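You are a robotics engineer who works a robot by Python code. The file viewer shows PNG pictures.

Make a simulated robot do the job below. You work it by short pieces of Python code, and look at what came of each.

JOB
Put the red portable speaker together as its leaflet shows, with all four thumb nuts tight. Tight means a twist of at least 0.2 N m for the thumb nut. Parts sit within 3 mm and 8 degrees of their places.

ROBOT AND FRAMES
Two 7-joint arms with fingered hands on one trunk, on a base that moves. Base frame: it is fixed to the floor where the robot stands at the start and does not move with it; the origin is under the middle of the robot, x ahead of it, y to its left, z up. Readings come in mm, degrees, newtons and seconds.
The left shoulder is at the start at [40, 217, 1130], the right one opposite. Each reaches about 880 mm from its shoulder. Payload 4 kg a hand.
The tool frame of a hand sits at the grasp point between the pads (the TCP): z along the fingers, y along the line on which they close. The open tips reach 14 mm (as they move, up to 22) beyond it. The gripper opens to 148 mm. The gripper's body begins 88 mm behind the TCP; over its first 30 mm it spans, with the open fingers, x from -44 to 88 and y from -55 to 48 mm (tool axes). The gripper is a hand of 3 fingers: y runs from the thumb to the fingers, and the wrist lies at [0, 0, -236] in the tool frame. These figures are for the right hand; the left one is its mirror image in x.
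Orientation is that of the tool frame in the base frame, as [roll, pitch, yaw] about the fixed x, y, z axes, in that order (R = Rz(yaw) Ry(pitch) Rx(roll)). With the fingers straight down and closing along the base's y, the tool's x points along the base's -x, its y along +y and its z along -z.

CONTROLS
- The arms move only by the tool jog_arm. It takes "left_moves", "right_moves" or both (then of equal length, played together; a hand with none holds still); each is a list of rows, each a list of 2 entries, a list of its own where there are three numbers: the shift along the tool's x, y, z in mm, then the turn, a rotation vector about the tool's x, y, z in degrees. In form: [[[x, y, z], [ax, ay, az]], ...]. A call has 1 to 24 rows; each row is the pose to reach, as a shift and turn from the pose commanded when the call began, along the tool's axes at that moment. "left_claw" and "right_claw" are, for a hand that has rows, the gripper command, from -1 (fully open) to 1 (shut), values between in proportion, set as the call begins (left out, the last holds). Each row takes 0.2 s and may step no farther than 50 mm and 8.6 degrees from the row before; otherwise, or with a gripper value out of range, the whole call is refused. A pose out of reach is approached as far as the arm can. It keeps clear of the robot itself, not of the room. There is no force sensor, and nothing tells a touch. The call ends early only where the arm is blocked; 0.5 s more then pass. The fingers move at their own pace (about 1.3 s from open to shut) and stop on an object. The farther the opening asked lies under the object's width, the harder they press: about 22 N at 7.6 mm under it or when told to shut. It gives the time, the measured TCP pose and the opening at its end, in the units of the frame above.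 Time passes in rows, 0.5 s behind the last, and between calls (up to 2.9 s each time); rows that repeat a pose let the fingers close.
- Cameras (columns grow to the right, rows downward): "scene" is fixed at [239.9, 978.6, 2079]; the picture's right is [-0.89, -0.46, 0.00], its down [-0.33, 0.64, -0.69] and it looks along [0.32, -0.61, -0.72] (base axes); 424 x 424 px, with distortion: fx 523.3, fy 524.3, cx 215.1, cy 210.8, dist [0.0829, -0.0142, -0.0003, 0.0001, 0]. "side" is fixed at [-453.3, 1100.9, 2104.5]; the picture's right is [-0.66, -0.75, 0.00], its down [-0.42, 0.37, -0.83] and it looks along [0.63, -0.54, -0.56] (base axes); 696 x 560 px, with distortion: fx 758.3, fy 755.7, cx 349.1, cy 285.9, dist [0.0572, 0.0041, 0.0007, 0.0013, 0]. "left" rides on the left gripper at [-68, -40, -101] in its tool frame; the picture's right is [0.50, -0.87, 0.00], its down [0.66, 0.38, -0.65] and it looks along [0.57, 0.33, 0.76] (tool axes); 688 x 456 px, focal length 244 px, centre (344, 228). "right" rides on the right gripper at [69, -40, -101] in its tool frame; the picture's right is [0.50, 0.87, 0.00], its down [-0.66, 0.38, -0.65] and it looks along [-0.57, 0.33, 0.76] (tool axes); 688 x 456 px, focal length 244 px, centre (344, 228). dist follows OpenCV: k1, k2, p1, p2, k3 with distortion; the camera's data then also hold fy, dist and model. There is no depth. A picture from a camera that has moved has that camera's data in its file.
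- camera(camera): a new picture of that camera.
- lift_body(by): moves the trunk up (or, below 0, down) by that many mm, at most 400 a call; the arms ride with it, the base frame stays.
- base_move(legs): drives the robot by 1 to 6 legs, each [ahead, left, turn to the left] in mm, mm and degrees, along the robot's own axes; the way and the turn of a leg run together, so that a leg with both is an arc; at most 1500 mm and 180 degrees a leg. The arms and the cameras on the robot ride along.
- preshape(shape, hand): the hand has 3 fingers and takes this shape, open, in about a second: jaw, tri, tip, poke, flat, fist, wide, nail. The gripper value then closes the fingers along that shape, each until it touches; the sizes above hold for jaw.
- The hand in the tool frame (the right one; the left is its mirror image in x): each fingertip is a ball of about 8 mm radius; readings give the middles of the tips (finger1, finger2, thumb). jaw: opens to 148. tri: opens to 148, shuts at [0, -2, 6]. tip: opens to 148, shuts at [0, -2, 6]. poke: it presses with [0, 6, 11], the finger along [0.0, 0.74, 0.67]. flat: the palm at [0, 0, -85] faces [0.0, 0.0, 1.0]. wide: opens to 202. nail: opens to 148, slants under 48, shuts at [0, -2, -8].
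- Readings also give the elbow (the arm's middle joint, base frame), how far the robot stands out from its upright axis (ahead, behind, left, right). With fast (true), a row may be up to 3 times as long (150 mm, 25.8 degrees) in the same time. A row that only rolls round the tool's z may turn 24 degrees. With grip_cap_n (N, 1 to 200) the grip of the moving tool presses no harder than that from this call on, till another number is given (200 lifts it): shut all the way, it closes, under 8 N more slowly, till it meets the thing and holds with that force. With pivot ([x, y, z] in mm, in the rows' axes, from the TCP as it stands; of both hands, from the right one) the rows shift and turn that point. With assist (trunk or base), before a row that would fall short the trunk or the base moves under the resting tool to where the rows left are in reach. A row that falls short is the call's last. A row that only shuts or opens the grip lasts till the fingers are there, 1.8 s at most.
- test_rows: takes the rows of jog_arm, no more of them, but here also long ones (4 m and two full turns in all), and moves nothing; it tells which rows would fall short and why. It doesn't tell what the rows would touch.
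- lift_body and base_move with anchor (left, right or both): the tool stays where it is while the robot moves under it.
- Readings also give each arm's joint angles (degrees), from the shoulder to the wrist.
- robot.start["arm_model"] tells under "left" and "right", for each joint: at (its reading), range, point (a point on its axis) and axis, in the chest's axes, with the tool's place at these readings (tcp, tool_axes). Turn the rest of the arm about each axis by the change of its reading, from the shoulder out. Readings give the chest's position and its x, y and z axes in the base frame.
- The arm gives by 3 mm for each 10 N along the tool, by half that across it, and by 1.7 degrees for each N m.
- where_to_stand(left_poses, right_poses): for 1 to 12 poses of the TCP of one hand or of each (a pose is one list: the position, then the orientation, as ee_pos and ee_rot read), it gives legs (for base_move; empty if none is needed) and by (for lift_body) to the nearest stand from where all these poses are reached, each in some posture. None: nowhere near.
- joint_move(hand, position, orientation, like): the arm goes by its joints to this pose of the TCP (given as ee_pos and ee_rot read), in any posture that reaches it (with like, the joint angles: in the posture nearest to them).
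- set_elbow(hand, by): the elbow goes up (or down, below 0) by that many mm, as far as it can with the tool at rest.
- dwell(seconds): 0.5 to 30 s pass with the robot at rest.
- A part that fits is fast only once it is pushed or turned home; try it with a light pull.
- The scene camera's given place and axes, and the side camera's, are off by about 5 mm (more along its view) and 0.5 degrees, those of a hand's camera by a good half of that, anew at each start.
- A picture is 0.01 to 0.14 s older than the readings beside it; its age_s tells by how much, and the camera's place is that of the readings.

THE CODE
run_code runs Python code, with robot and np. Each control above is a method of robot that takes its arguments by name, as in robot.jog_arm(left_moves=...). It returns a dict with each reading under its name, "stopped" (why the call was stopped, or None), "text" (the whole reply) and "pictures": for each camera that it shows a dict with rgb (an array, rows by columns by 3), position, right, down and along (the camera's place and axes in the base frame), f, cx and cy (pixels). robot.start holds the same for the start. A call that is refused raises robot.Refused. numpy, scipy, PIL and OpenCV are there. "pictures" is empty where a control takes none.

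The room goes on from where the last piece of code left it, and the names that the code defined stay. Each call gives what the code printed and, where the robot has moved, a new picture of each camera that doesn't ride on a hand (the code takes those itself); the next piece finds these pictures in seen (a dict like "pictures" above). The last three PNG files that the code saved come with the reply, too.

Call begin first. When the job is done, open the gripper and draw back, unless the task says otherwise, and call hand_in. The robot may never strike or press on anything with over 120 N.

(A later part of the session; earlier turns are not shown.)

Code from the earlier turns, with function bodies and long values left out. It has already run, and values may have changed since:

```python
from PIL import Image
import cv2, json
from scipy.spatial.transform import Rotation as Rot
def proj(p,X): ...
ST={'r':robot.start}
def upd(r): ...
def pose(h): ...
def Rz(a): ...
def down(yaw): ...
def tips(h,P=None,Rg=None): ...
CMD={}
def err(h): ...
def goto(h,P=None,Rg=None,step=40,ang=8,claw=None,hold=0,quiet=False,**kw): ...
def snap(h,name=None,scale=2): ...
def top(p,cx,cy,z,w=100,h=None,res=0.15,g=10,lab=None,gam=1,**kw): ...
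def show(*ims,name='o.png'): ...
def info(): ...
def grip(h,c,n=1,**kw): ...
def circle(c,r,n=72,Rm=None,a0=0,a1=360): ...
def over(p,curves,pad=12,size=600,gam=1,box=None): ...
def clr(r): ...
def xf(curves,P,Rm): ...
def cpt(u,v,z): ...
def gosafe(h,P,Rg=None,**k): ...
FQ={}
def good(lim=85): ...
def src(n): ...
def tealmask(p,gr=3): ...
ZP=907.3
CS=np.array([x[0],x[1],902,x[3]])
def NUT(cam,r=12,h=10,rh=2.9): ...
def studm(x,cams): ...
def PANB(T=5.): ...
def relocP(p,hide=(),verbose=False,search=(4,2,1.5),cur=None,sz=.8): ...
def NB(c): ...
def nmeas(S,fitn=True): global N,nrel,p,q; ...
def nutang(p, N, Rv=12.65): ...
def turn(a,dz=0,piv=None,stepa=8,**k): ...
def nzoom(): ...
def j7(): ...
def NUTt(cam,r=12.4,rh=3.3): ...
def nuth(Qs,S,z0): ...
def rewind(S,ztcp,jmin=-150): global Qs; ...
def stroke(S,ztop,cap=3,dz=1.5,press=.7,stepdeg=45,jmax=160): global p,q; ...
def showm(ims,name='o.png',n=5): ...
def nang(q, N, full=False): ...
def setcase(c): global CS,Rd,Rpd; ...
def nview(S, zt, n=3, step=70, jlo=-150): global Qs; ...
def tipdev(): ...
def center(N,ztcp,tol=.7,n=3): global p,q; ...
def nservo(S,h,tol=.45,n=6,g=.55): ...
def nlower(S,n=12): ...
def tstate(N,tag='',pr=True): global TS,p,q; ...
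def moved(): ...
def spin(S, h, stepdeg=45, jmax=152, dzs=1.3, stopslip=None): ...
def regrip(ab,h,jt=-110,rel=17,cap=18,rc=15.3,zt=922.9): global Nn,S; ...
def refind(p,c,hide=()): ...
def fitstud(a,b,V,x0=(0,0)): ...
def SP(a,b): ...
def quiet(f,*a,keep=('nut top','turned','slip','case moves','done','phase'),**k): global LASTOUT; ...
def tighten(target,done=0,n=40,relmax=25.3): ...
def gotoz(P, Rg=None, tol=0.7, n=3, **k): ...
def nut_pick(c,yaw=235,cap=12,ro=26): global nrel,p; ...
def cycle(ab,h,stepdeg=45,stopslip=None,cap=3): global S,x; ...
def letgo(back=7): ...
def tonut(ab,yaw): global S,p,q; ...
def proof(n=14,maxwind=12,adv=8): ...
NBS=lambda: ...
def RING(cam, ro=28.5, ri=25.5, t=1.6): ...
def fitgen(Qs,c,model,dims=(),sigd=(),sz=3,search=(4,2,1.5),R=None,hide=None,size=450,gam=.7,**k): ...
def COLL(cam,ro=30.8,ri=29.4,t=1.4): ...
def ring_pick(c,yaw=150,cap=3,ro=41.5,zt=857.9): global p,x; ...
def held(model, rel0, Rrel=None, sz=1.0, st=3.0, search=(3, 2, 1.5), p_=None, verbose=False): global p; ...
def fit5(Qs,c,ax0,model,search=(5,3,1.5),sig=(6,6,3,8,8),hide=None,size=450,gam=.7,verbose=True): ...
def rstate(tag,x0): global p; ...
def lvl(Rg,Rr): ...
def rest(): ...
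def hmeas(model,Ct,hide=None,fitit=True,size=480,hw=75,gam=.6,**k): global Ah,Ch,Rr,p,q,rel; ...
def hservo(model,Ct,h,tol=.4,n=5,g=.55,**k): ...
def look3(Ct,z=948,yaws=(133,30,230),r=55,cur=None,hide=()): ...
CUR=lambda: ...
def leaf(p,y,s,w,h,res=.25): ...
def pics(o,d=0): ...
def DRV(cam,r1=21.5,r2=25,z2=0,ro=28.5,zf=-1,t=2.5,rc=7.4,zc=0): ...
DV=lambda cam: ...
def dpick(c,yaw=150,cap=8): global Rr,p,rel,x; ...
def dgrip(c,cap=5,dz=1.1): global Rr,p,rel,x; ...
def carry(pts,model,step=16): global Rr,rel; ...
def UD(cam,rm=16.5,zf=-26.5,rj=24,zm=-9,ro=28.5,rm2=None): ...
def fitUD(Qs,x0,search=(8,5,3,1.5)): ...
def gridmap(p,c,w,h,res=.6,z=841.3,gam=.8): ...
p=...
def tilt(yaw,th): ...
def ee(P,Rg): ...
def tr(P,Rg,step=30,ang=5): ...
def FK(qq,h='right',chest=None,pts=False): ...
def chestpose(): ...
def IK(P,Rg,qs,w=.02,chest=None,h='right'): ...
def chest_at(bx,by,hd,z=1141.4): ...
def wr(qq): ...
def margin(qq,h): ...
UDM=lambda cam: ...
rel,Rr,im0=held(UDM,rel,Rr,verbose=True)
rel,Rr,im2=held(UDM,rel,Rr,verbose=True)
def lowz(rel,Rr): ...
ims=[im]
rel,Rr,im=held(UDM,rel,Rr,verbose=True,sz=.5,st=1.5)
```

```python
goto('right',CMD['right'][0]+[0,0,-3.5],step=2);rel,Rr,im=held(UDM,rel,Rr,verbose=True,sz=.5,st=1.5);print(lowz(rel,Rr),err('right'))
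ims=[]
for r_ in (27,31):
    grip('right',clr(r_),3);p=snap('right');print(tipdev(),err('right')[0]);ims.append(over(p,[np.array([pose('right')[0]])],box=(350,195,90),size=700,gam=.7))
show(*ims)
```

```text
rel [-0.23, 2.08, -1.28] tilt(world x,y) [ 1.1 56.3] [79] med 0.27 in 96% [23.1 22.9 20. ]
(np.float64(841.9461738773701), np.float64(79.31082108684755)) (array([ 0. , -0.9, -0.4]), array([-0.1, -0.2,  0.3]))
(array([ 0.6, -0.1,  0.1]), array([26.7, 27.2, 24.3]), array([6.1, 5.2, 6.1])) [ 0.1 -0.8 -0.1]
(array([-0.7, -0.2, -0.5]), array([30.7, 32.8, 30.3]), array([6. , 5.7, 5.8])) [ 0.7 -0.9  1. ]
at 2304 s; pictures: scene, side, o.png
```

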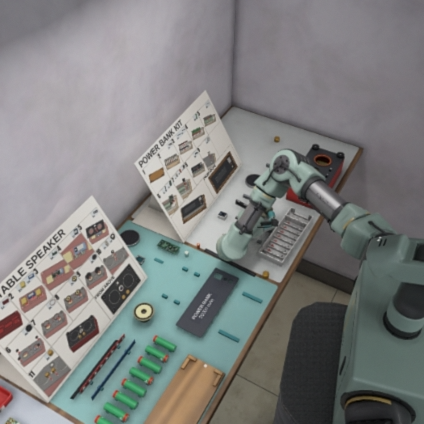

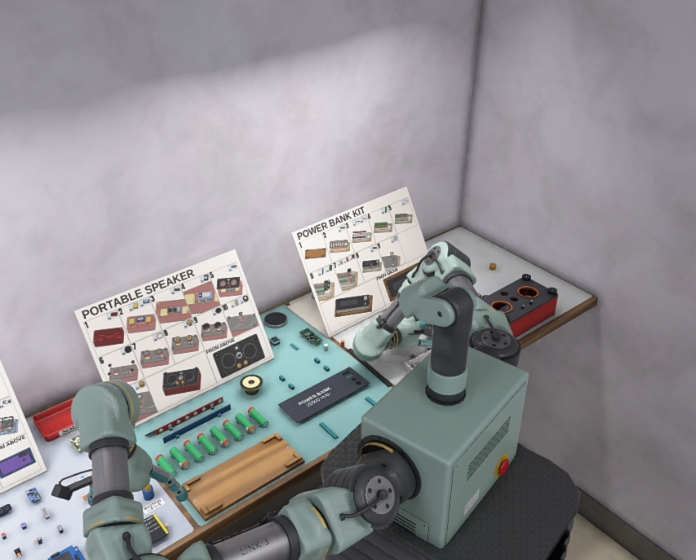

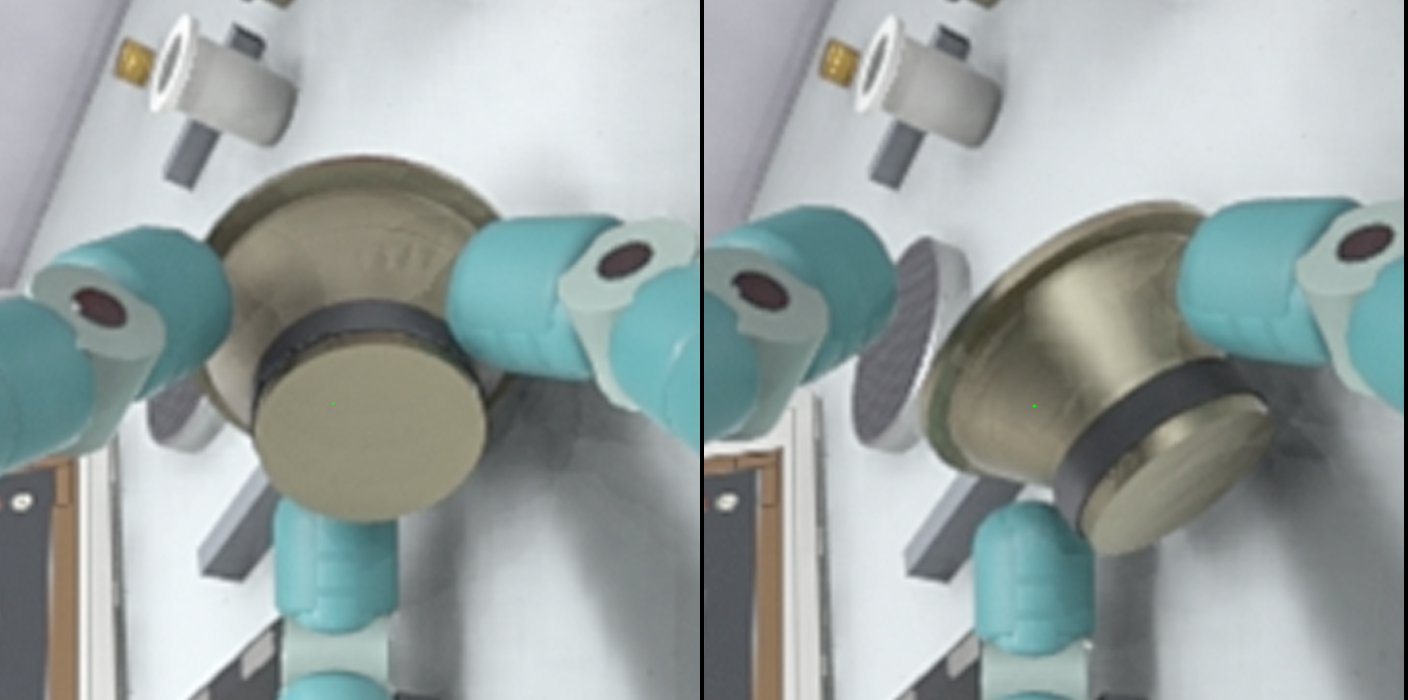

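```python
ims=[]
for d in (8,22):
    goto('right',CMD['right'][0]-CMD['right'][1][:,2]*d,step=3,claw=clr(33));p=snap('right');print(tipdev(),err('right')[0]);ims.append(over(p,[np.array([pose('right')[0]])],box=(350,175,90),size=700,gam=.7))
show(*ims);Qs=[p]
```

```text
(array([ 0.6, -0.1,  0.2]), array([35.1, 37.2, 32.9]), array([5.7, 6.1, 6. ])) [-0.7 -1.2  0.8]
(array([ 1.1, -0.2,  0.2]), array([33.2, 33.8, 32.9]), array([5.4, 5.6, 6. ])) [-0.2  1.7  0.5]
at 2307 s; pictures: scene, side, o.png
```

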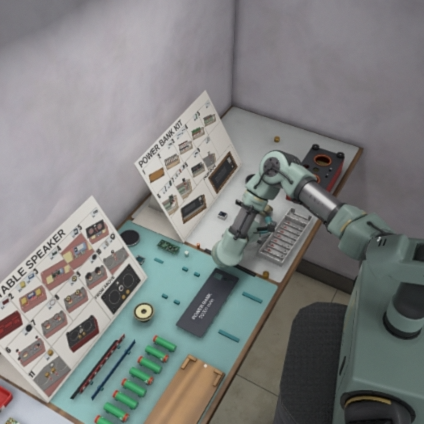

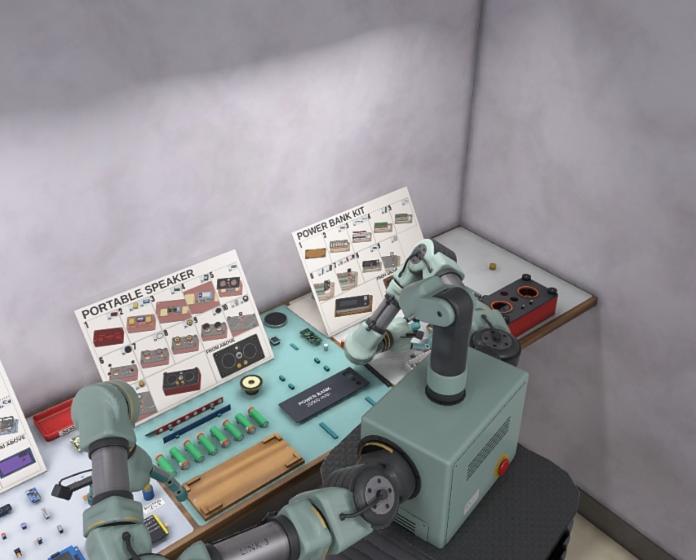

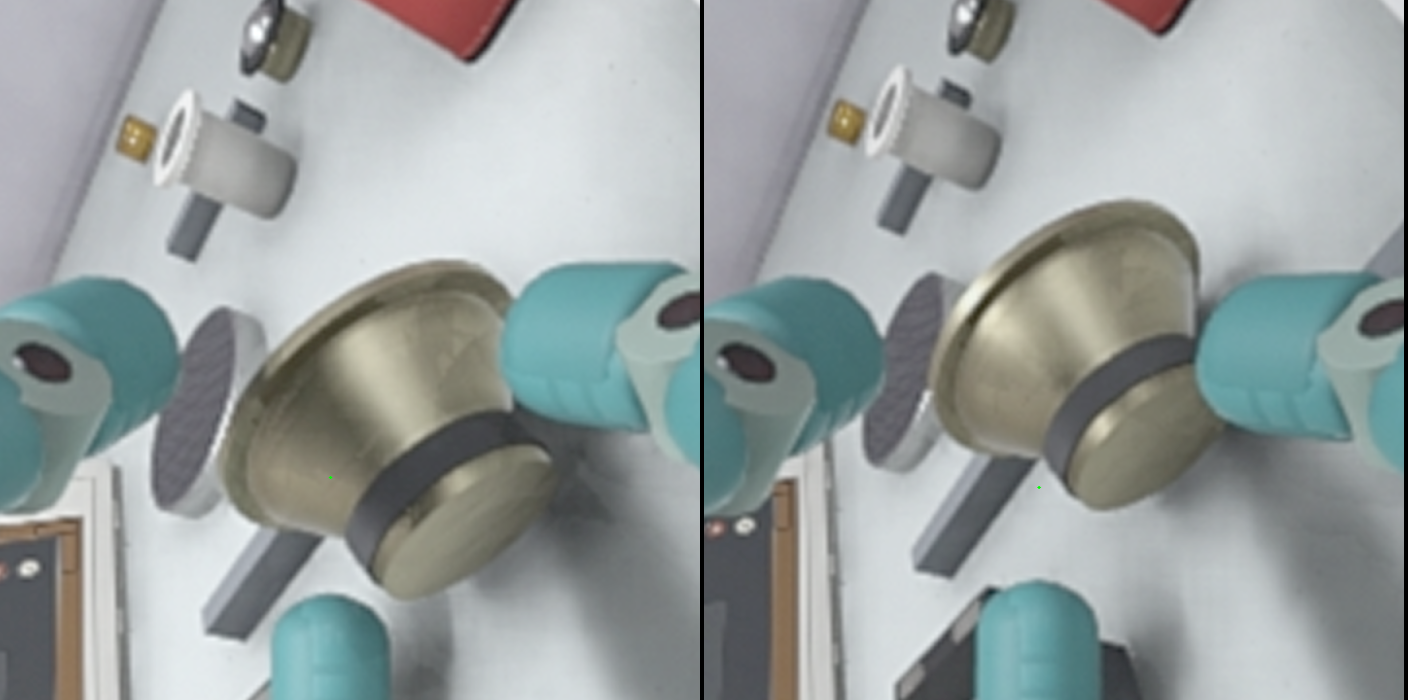

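```python
goto('right',[637,-90,905],tilt(0,72),step=10,ang=4);goto('right',[637,-100,935],tilt(0,40),ang=6);goto('right',[637,-150,940],tilt(0,0),ang=6,claw=clr(60));info()
Qs=[snap('right')]
gosafe('right',[637,-160,940],down(60));Qs.append(snap('right'))
c0=np.array([637,-139,868.]);show(*[over(q,[np.array([c0])],box=(*proj(q,c0),70),size=700,gam=.7) for q in Qs])
```

```text
left [399.1, 837.5, 1089.7] [178.9, 0.1, -68.0] q [138.4, 75.9, -111.6, 111.8, -124.5, 142.2, -8.3] el [152.6, 923.3, 1226.8] open 147.6
right [638.1, -152.1, 939.2] [-179.9, 0.3, 179.8] q [100.3, 86.4, -95.0, 91.0, 129.7, -116.6, -34.2] el [359.2, -201.2, 1152.8] open 100.9
[148.2, 342.7, 12.1] [455.0, 276.0, 634.0, 670.0] [151.7, 345.0, 1144.5]
at 2314 s; pictures: scene, side, o.png
```

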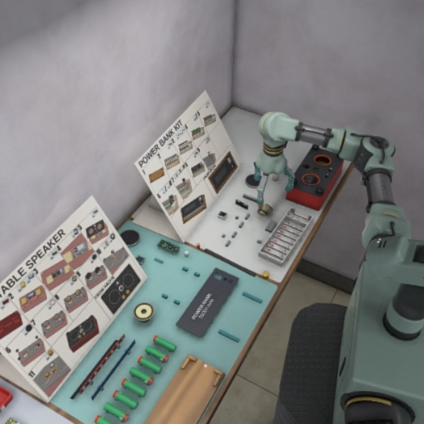

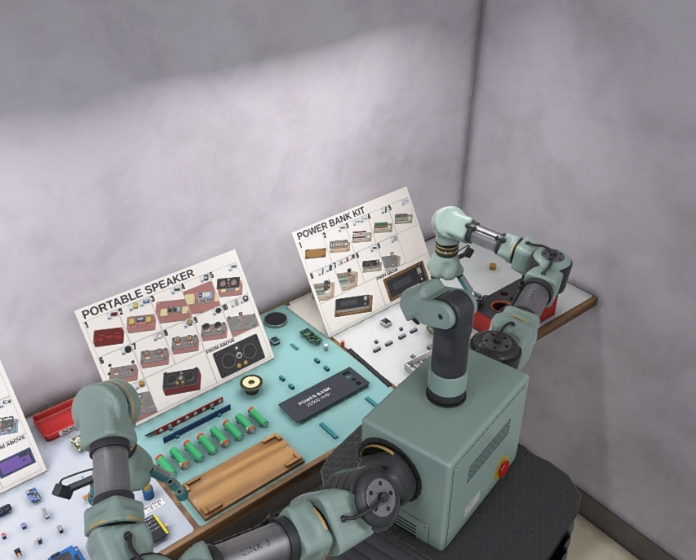

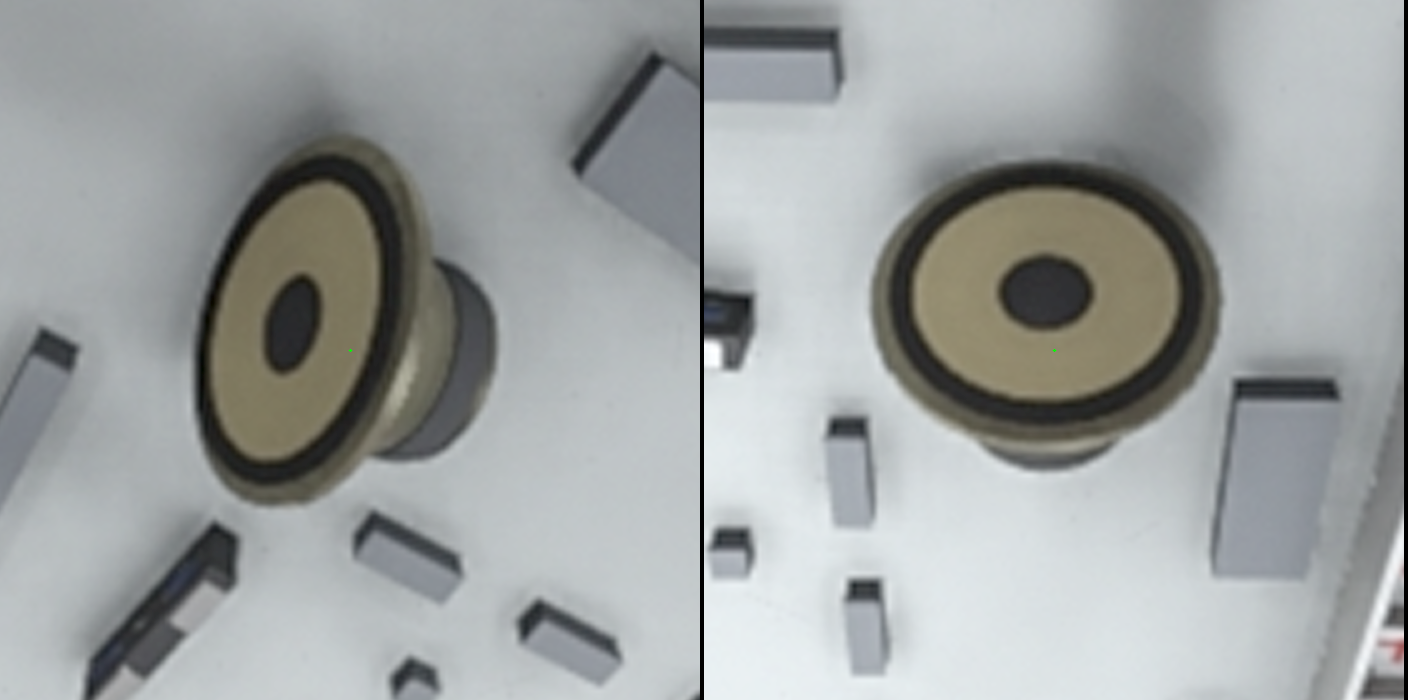

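```python
x,ims=fit5(Qs,[638.5,-149,869],[65,0],DV,search=(10,6,3,1.5),size=600);x,ims=fit5(Qs,x[:3],x[3:5],DV,search=(3,1.5),size=600);show(*ims)
RD=Rot.from_rotvec(np.radians([x[3],x[4],0])).as_matrix();ax=RD[:,2];print(ax*100,np.degrees(np.arccos(ax[2])),np.degrees(np.arctan2(ax[1],ax[0])));XS=x.copy()
print(xf([circle([0,0,-3.3],28.5,72)],x[:3],RD)[0][:,2].min(),xf([circle([0,0,-30],16.3,72)],x[:3],RD)[0][:,2].min())
```

```text
fit [638.39, -149.42, 867.06, 66.32, 0.69] n [138, 134] med 0.19 in 88%
fit [638.39, -149.4, 867.02, 66.34, 0.73] n [137, 135] med 0.20 in 87%
[  1.  -91.6  40.1] 66.34394023936848 -89.36577130281773
839.5904868037601 840.0513901163313
at 2314 s; pictures: o.png
```

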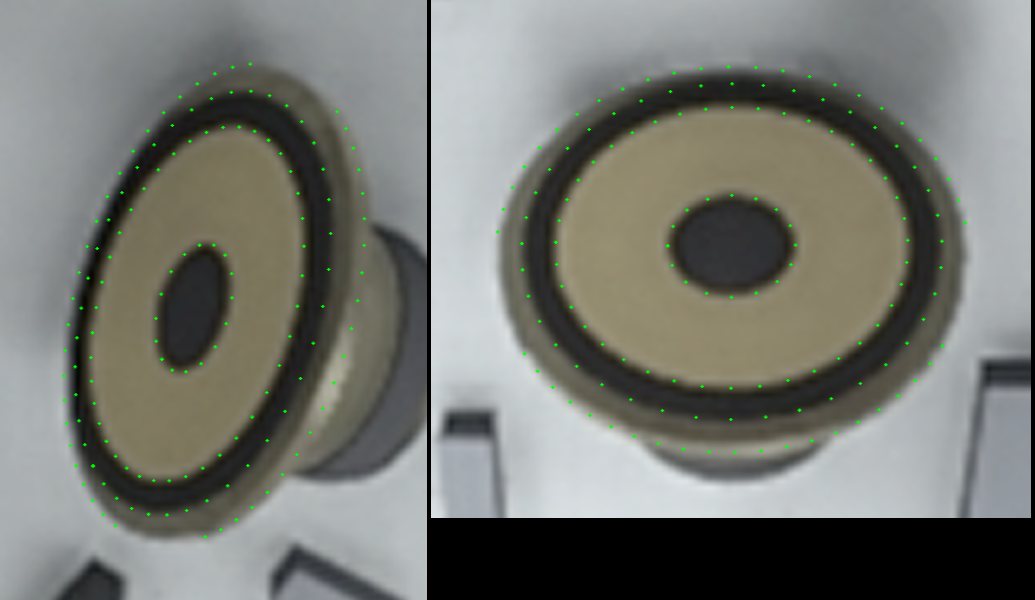

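```python
def arc(tau,s=15,off=8):
    t=np.radians(tau);return np.array([638.2,-128.4-(30+off)*np.sin(t)+(16.3+s)*np.cos(t)-8,841+(30+off)*np.cos(t)+(16.3+s)*np.sin(t)+6])
gosafe('right',arc(66,off=20)+[0,0,35],down(0),claw=clr(16));grip('right',clr(16),2)
gotoz(arc(66,off=14),step=8);print(tips('right'))
ims=[]
def pk(): 
    p=snap('right');ims.append(over(p,[np.array([pose('right')[0]])],box=(*proj(p,np.array([638,-130,865.])),80),size=460,gam=.7))
pk()
for tau,in ((60,),(50,),(36,)):
    goto('right',arc(tau),step=2.5);pk();print(err('right')[0])
show(*ims)
```

```text
[[ 624.  -156.6  887.9]
 [ 651.4 -155.5  888.5]
 [ 638.1 -180.1  887.6]]
[-0.7 -0.3 -0.3]
[-0.7 -0.4 -0.6]
[-0.7  0.3  1.2]
at 2324 s; pictures: scene, side, o.png
```

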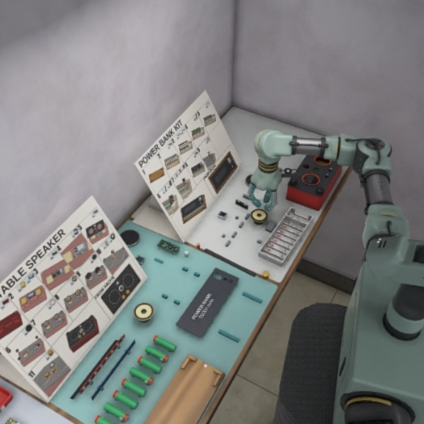

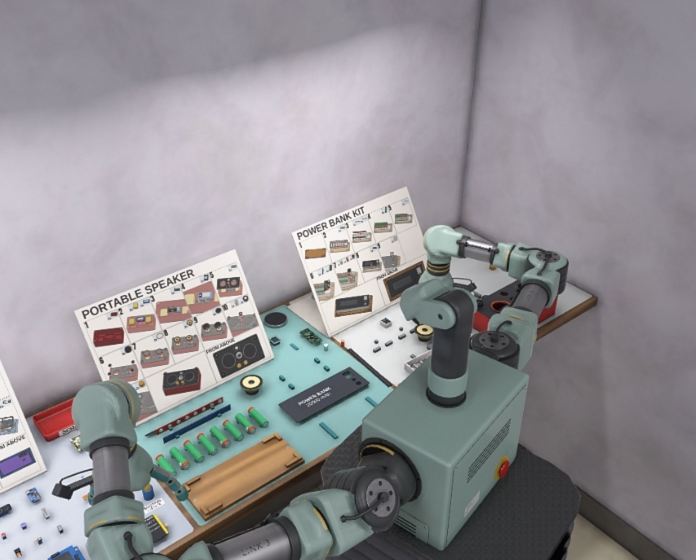

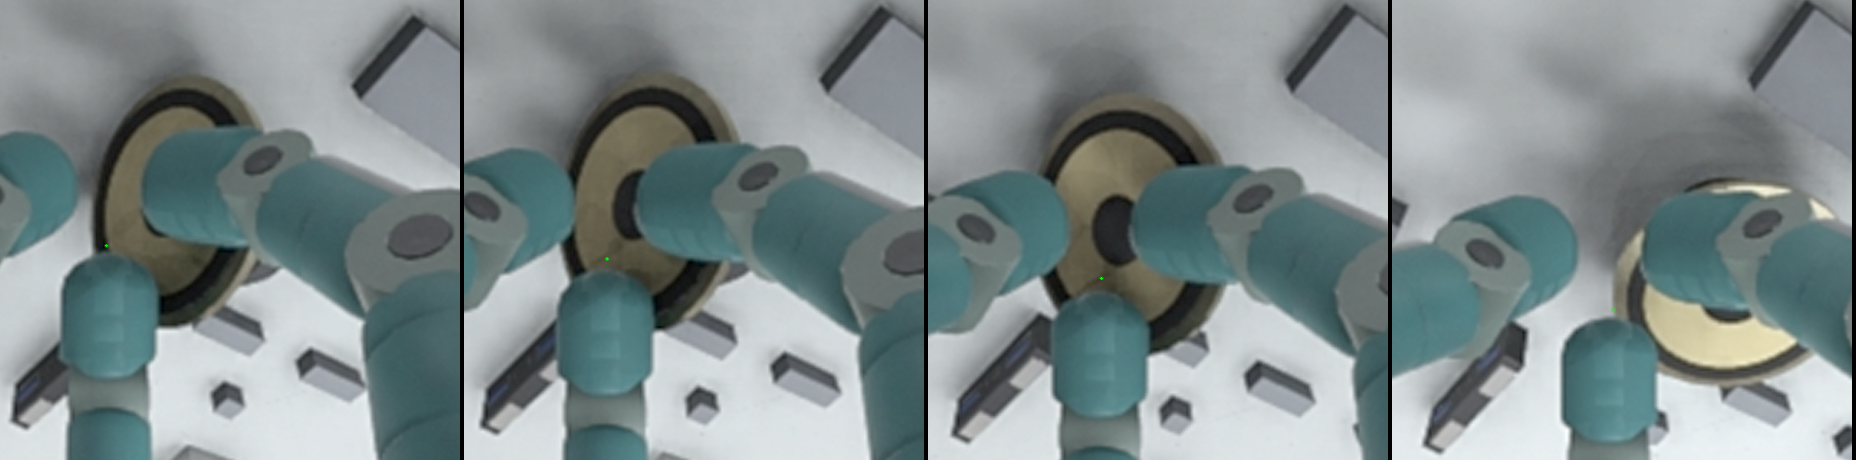

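```python
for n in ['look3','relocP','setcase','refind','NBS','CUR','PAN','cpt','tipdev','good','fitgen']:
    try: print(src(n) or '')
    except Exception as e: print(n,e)
goto('right',CMD['right'][0]+[0,-5,70],step=25,claw=clr(60))
gosafe('right',[545,-290,975],down(47));p=snap('right');info()
print(CS,ZP)
show(over(p,xf(CUR(),np.array([CS[0],CS[1],ZP]),Rz(CS[3])) if False else [np.array([cpt(0,55,ZP)])],box=(344,228,228),size=900,gam=.6))
```

```text
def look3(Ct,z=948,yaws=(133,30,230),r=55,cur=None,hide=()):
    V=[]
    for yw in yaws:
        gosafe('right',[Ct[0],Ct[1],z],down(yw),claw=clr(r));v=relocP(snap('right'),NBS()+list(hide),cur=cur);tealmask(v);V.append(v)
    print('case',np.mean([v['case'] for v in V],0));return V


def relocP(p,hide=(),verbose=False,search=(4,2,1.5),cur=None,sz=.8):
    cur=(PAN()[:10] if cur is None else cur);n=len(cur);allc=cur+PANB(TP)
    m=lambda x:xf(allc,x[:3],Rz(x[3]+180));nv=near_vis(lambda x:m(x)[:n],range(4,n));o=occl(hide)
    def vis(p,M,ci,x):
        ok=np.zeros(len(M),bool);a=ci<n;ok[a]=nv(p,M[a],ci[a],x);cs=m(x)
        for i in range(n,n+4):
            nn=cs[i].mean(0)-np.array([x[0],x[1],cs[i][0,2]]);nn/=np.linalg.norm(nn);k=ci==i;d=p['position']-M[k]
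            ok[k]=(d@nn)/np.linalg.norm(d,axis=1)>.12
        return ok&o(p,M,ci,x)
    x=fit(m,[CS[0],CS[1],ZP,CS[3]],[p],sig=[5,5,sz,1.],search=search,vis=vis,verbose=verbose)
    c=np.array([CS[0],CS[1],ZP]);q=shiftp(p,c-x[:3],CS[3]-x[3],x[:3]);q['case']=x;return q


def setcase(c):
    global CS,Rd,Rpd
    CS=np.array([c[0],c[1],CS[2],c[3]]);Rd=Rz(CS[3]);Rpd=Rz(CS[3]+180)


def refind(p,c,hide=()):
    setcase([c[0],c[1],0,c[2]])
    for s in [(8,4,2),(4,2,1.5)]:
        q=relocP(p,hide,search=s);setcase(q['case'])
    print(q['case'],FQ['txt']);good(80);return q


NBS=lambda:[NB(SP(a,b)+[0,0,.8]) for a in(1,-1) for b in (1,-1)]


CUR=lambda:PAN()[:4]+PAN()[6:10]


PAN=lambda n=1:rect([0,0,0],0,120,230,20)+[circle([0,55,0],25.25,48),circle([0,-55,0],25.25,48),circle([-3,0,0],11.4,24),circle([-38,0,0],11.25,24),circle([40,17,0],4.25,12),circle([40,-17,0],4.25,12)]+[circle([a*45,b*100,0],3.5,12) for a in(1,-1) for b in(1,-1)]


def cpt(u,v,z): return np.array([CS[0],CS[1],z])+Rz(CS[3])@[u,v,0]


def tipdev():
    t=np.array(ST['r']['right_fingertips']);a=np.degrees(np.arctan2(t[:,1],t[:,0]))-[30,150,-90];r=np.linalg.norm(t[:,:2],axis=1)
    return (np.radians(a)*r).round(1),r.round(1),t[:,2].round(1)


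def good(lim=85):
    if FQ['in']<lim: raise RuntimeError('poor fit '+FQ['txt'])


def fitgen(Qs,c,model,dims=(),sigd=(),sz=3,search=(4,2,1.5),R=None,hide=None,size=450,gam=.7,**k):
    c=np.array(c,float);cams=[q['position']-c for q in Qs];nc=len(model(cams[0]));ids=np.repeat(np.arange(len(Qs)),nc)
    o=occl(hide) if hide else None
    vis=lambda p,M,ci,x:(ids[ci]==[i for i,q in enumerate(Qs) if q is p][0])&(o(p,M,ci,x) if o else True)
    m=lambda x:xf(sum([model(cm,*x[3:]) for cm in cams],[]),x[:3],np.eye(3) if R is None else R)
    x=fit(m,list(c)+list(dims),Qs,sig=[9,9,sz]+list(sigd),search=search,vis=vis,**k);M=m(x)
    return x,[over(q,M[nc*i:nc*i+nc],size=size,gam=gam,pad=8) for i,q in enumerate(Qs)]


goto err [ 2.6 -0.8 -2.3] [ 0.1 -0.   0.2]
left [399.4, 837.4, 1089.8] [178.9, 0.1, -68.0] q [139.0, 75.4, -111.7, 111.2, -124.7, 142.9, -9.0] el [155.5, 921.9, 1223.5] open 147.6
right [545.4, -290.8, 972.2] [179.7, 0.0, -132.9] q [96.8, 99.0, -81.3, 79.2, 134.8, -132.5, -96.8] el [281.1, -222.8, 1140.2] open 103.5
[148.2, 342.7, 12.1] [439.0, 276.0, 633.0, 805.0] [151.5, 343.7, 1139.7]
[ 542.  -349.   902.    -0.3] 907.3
at 2328 s; pictures: scene, side, o.png
```

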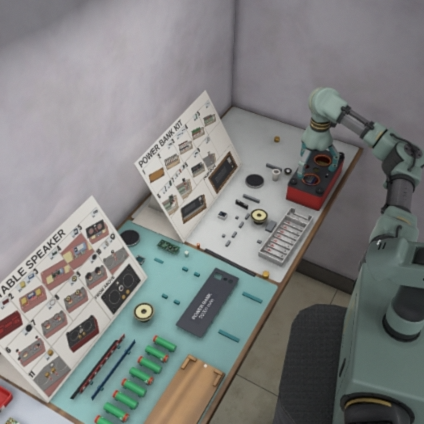

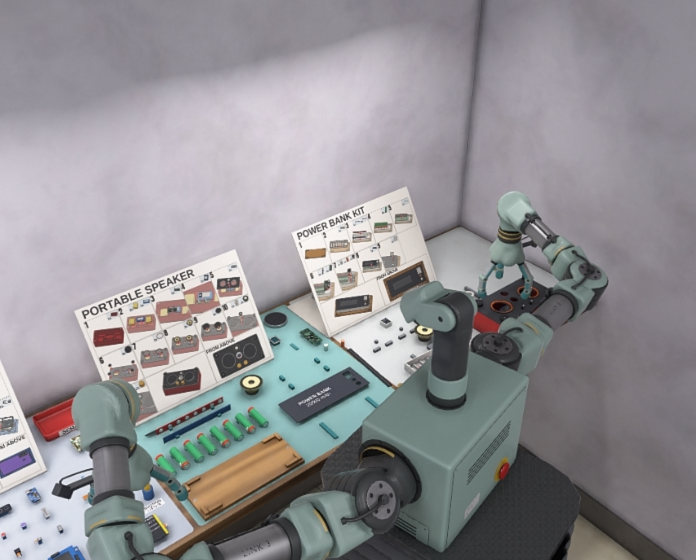

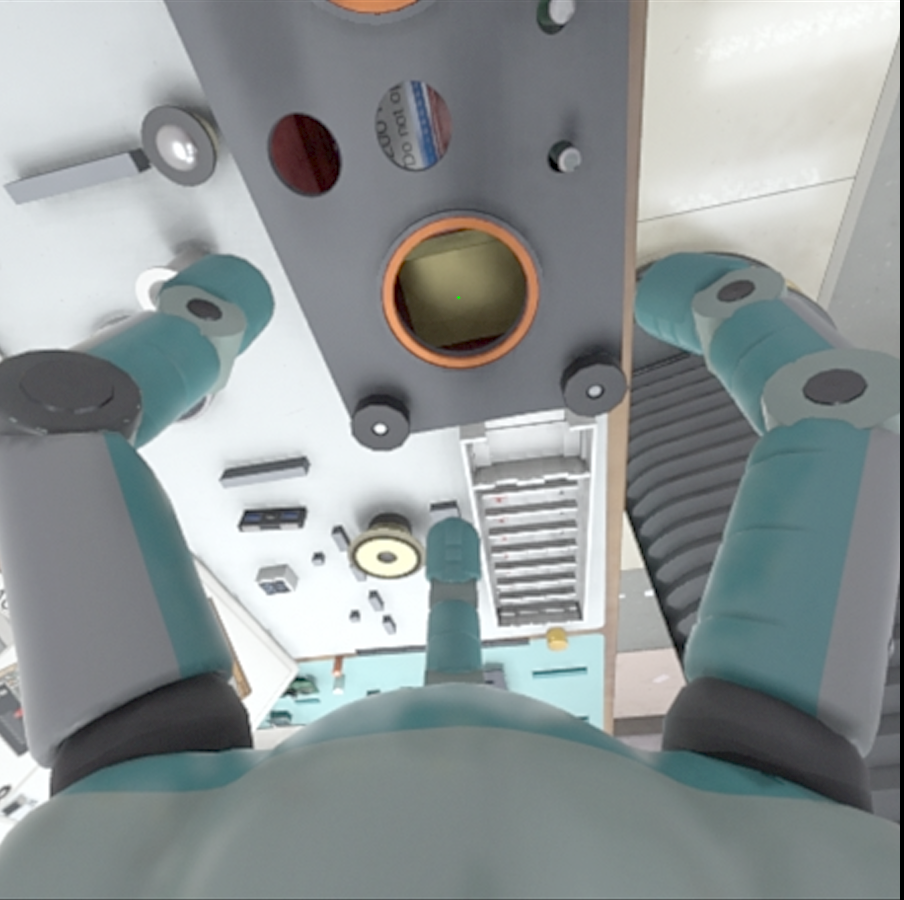

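```python
tealmask(p);q=relocP(p,NBS(),cur=CUR(),search=(6,3,1.5));print(q['case'],FQ['txt']);setcase(q['case'])
gosafe('right',[638,-112,940],down(60),claw=clr(43));gosafe('right',[638,-112,903],down(60))
p=snap('right');tealmask(p);x,ims=fitgen([p],[638,-112,871.2],DV,sz=.3,search=(10,6,3,2));good(80)
gotoz([x[0],x[1],884],step=8);gotoz([x[0],x[1],870],step=5)
p=snap('right');tealmask(p);x,im2=fitgen([p],x,DV,sz=.5,search=(3,2));print(x-p['T'][0],err('right'));show(*ims,*im2)
```

```text
[ 541.2 -349.1  907.6   -0.5] fit [541.21, -349.12, 907.58, -0.54] n [70] med 0.11 in 99%
fit [637.03, -107.78, 871.24] n [83] med 0.62 in 46%
Traceback (most recent call last):
  File "code332", line 3, in <module>
    p=snap('right');tealmask(p);x,ims=fitgen([p],[638,-112,871.2],DV,sz=.3,search=(10,6,3,2));good(80)
                                                                                              ~~~~^^^^
  File "code98", line 11, in good
    if FQ['in']<lim: raise RuntimeError('poor fit '+FQ['txt'])
                     ^^^^^^^^^^^^^^^^^^^^^^^^^^^^^^^^^^^^^^^^^
RuntimeError: poor fit fit [637.03, -107.78, 871.24] n [83] med 0.62 in 46%
at 2332 s; pictures: scene, side
```

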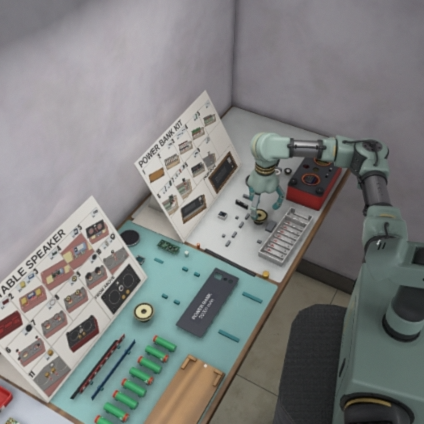

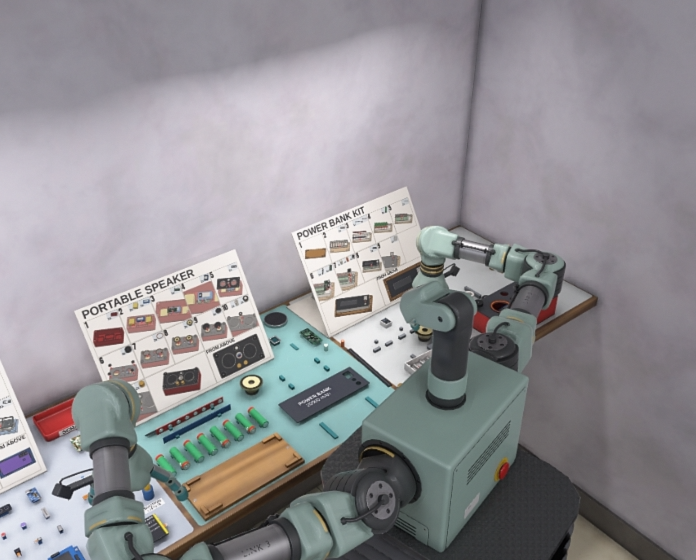

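```python
res=[]
for dy in (-6,-3,0,3,6):
    xx,im=fitgen([p],[637,-108+dy,871.2],DV,sz=.3,search=(4,2,1.5));res.append((FQ['in'],xx,im[0]))
b=max(res,key=lambda t:t[0]);x=b[1];show(ims[0],b[2])
```

```text
fit [636.73, -114.77, 871.2] n [65] med 0.47 in 80%
fit [637.78, -108.59, 871.28] n [64] med 0.42 in 75%
fit [636.94, -107.91, 871.22] n [68] med 0.51 in 69%
fit [637.36, -104.63, 871.28] n [84] med 0.53 in 67%
fit [637.67, -100.08, 870.99] n [137] med 0.15 in 97%
at 2332 s; pictures: o.png
```

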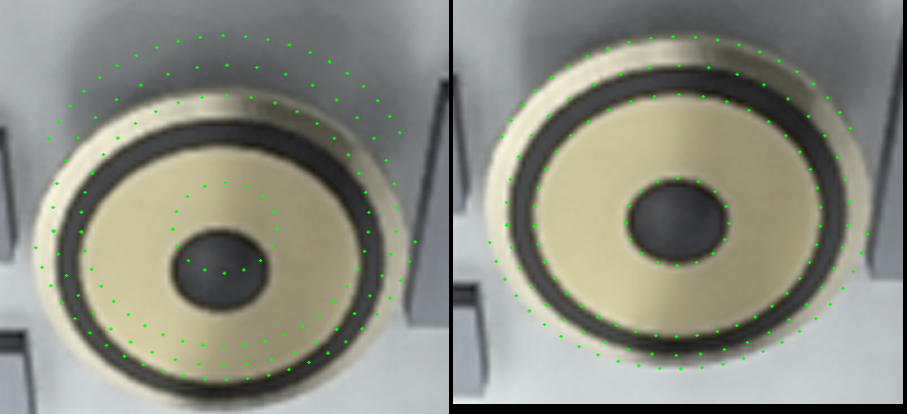

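```python
XD=x.copy()
gosafe('right',[x[0],x[1],925],down(65),claw=clr(60));p=snap('right')
im=top(p,x[0],x[1]-5,848,130,100,res=.14,gam=.7)
im=np.ascontiguousarray(np.array(im))
for a in (215,335,95):
    for r_ in (31,41):
        X=x[:2]+r_*np.array([np.cos(np.radians(a)),np.sin(np.radians(a))]);cv2.circle(im,(int((x[1]-5+65-X[1])/.14),int((x[0]+50-X[0])/.14)),int(8/.14),(255,0,0),1)
show(im)
```

```text
at 2333 s; pictures: scene, side, o.png
```

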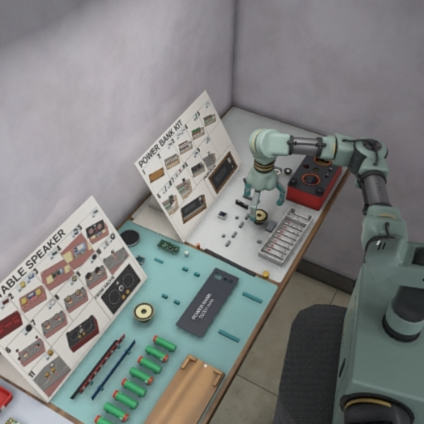

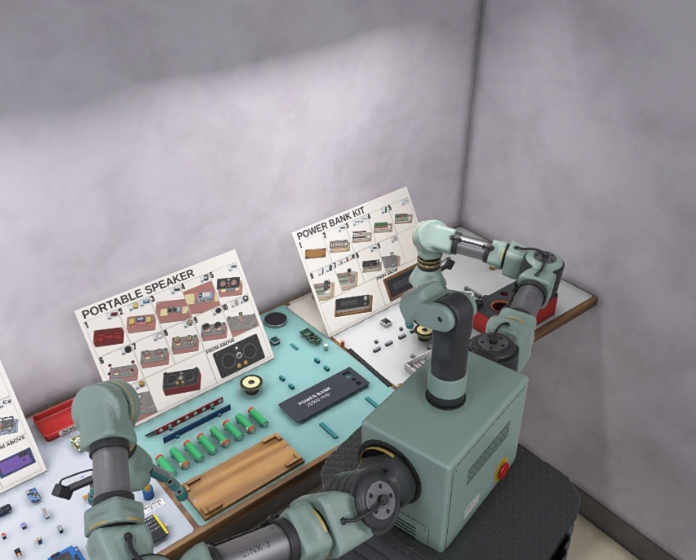

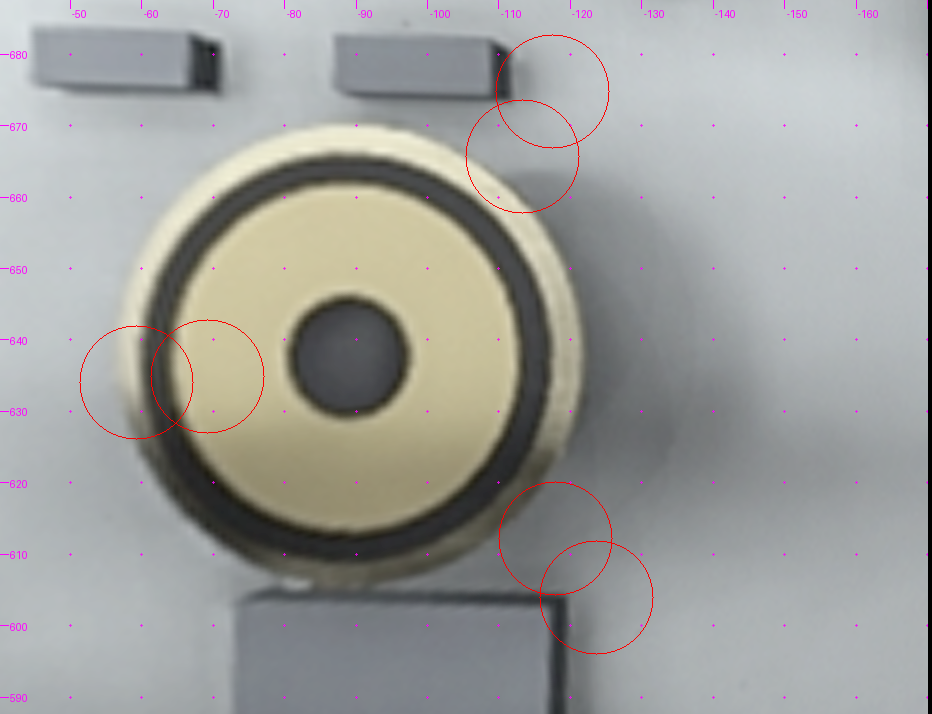

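```python
def dcage(x0,yaw,zt=860.5,cap=4,rc=30.5):
    global p,x,rel,Rr
    gosafe('right',[x0[0],x0[1],900],down(yaw),claw=clr(42));grip('right',clr(42),2,grip_cap_n=cap)
    gotoz([x0[0],x0[1],884],step=8)
    p=snap('right');tealmask(p);x,ims=fitgen([p],x0,DV,sz=.5,search=(3,2));good(85)
    gotoz([x[0],x[1],872],step=5);gotoz([x[0],x[1],zt],step=4,tol=.6)
    rel,Rr,im=held(DV,pose('right')[1].T@(x[:3]-pose('right')[0]),verbose=True);print(err('right')[0],tips('right')[:,2]);good(80)
    if np.abs(rel[:2]).max()>.9: goto('right',CMD['right'][0]+pose('right')[1]@np.r_[rel[:2],0]*.7,quiet=True)
    return im
im=dcage(XD,67);show(im)
```

```text
fit [637.67, -99.83, 870.35] n [136] med 0.20 in 97%
rel [0.53, -0.28, -10.08] tilt(world x,y) [-0.1  0. ] [129] med 0.26 in 90% [41.5 41.1 42.3]
[ 0.2 -0.8  0.9] [855.8 854.7 855. ]
at 2341 s; pictures: scene, side, o.png
```

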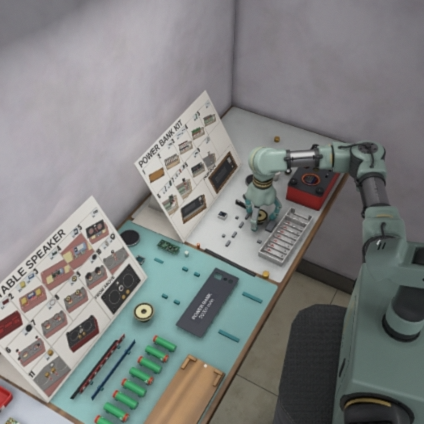

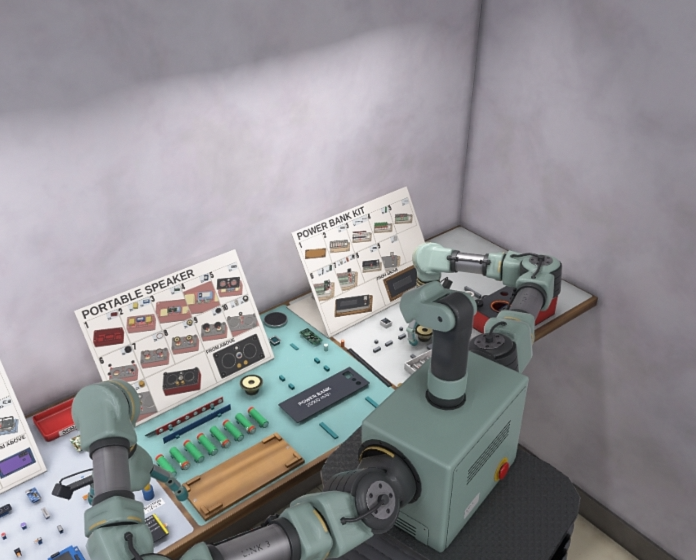

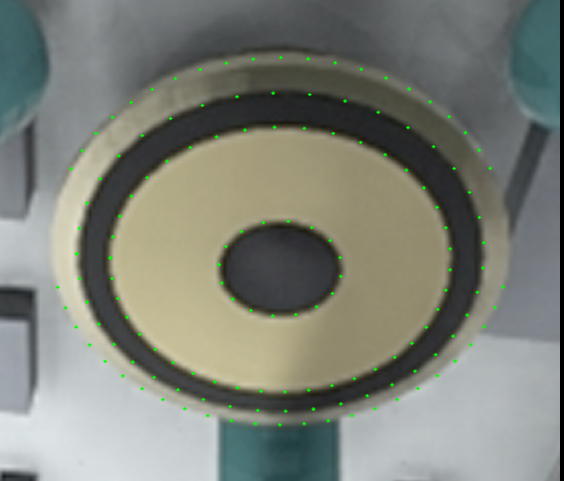

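```python
grip('right',clr(29.5),6,grip_cap_n=4);print(tipdev(),err('right')[0])
rel,Rr,im0=held(DV,rel,Rr,verbose=True)
goto('right',CMD['right'][0]+[0,0,6],step=2.5);rel,Rr,im=held(DV,rel,Rr,verbose=True)
upd(robot.dwell(seconds=4));rel,Rr,im2=held(DV,rel,Rr,verbose=True);show(im0,im,im2);print(tipdev(),err('right'))
```

```text
(array([0.3, 0.9, 0. ]), array([26.4, 27.4, 27.2]), array([4.9, 5.4, 5. ])) [ 0.2 -0.8  0.5]
rel [-0.09, 1.02, -11.15] tilt(world x,y) [-2.6  0.4] [113] med 0.30 in 98% [26.4 27.4 27.2]
rel [0.1, 1.06, -10.36] tilt(world x,y) [-2.6  1.3] [112] med 0.28 in 98% [27.4 27.2 27.7]
rel [0.28, 1.5, -8.58] tilt(world x,y) [-0.9 -0.2] [118] med 0.27 in 99% [28.9 28.8 30.5]
(array([ 0.7, -0.1,  0. ]), array([28.9, 28.8, 30.5]), array([5.7, 6.5, 6. ])) (array([-0.4,  0.3,  0.4]), array([-0. , -0.1,  0. ]))
at 2349 s; pictures: scene, side, o.png
```

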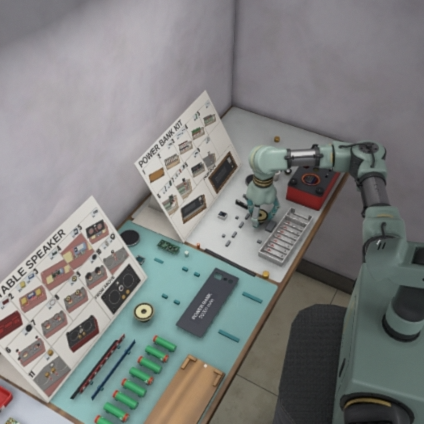

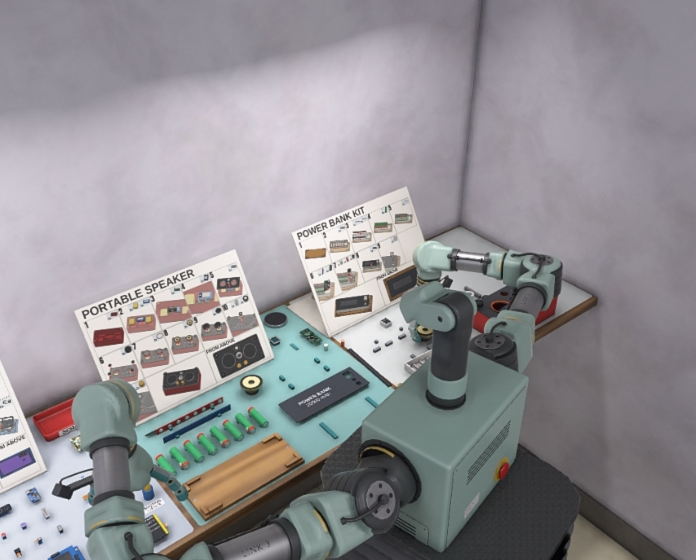

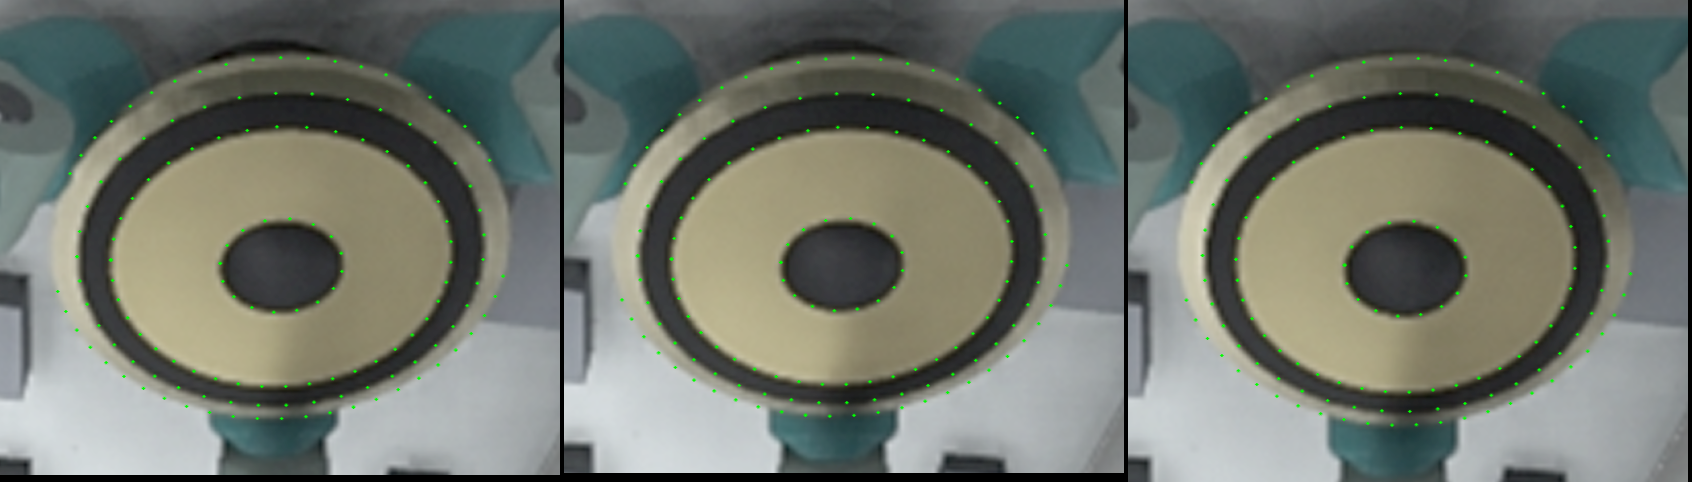

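```python
goto('right',CMD['right'][0]+[0,0,5],step=2.5);rel,Rr,im0=held(DV,rel,Rr,verbose=True)
upd(robot.dwell(seconds=5));rel,Rr,im=held(DV,rel,Rr,verbose=True)
goto('right',CMD['right'][0]+[-8,-50,0],step=16);rel,Rr,im=held(DV,rel,Rr,verbose=True)
upd(robot.dwell(seconds=5));rel,Rr,im2=held(DV,rel,Rr,verbose=True);show(im0,im,im2);print(tipdev(),err('right'))
```

```text
rel [-0.09, 1.67, -8.18] tilt(world x,y) [-0.7 -0.4] [118] med 0.23 in 95% [28.9 28.8 30.5]
rel [-0.09, 1.84, -8.13] tilt(world x,y) [-0.  -0.1] [119] med 0.25 in 97% [28.9 29.6 29.3]
rel [-0.15, 1.76, -8.31] tilt(world x,y) [ 0.1 -0.6] [118] med 0.24 in 92% [28.9 28.4 29.3]
rel [-0.1, 1.89, -8.05] tilt(world x,y) [-0.2 -0.2] [119] med 0.24 in 92% [28.9 29.5 29.3]
(array([ 0.7, -0.7,  0.8]), array([28.9, 29.5, 29.3]), array([5.7, 5.6, 5.9])) (array([-1.8, -0.4,  0.2]), array([-0. , -0.1,  0. ]))
at 2361 s; pictures: scene, side, o.png
```

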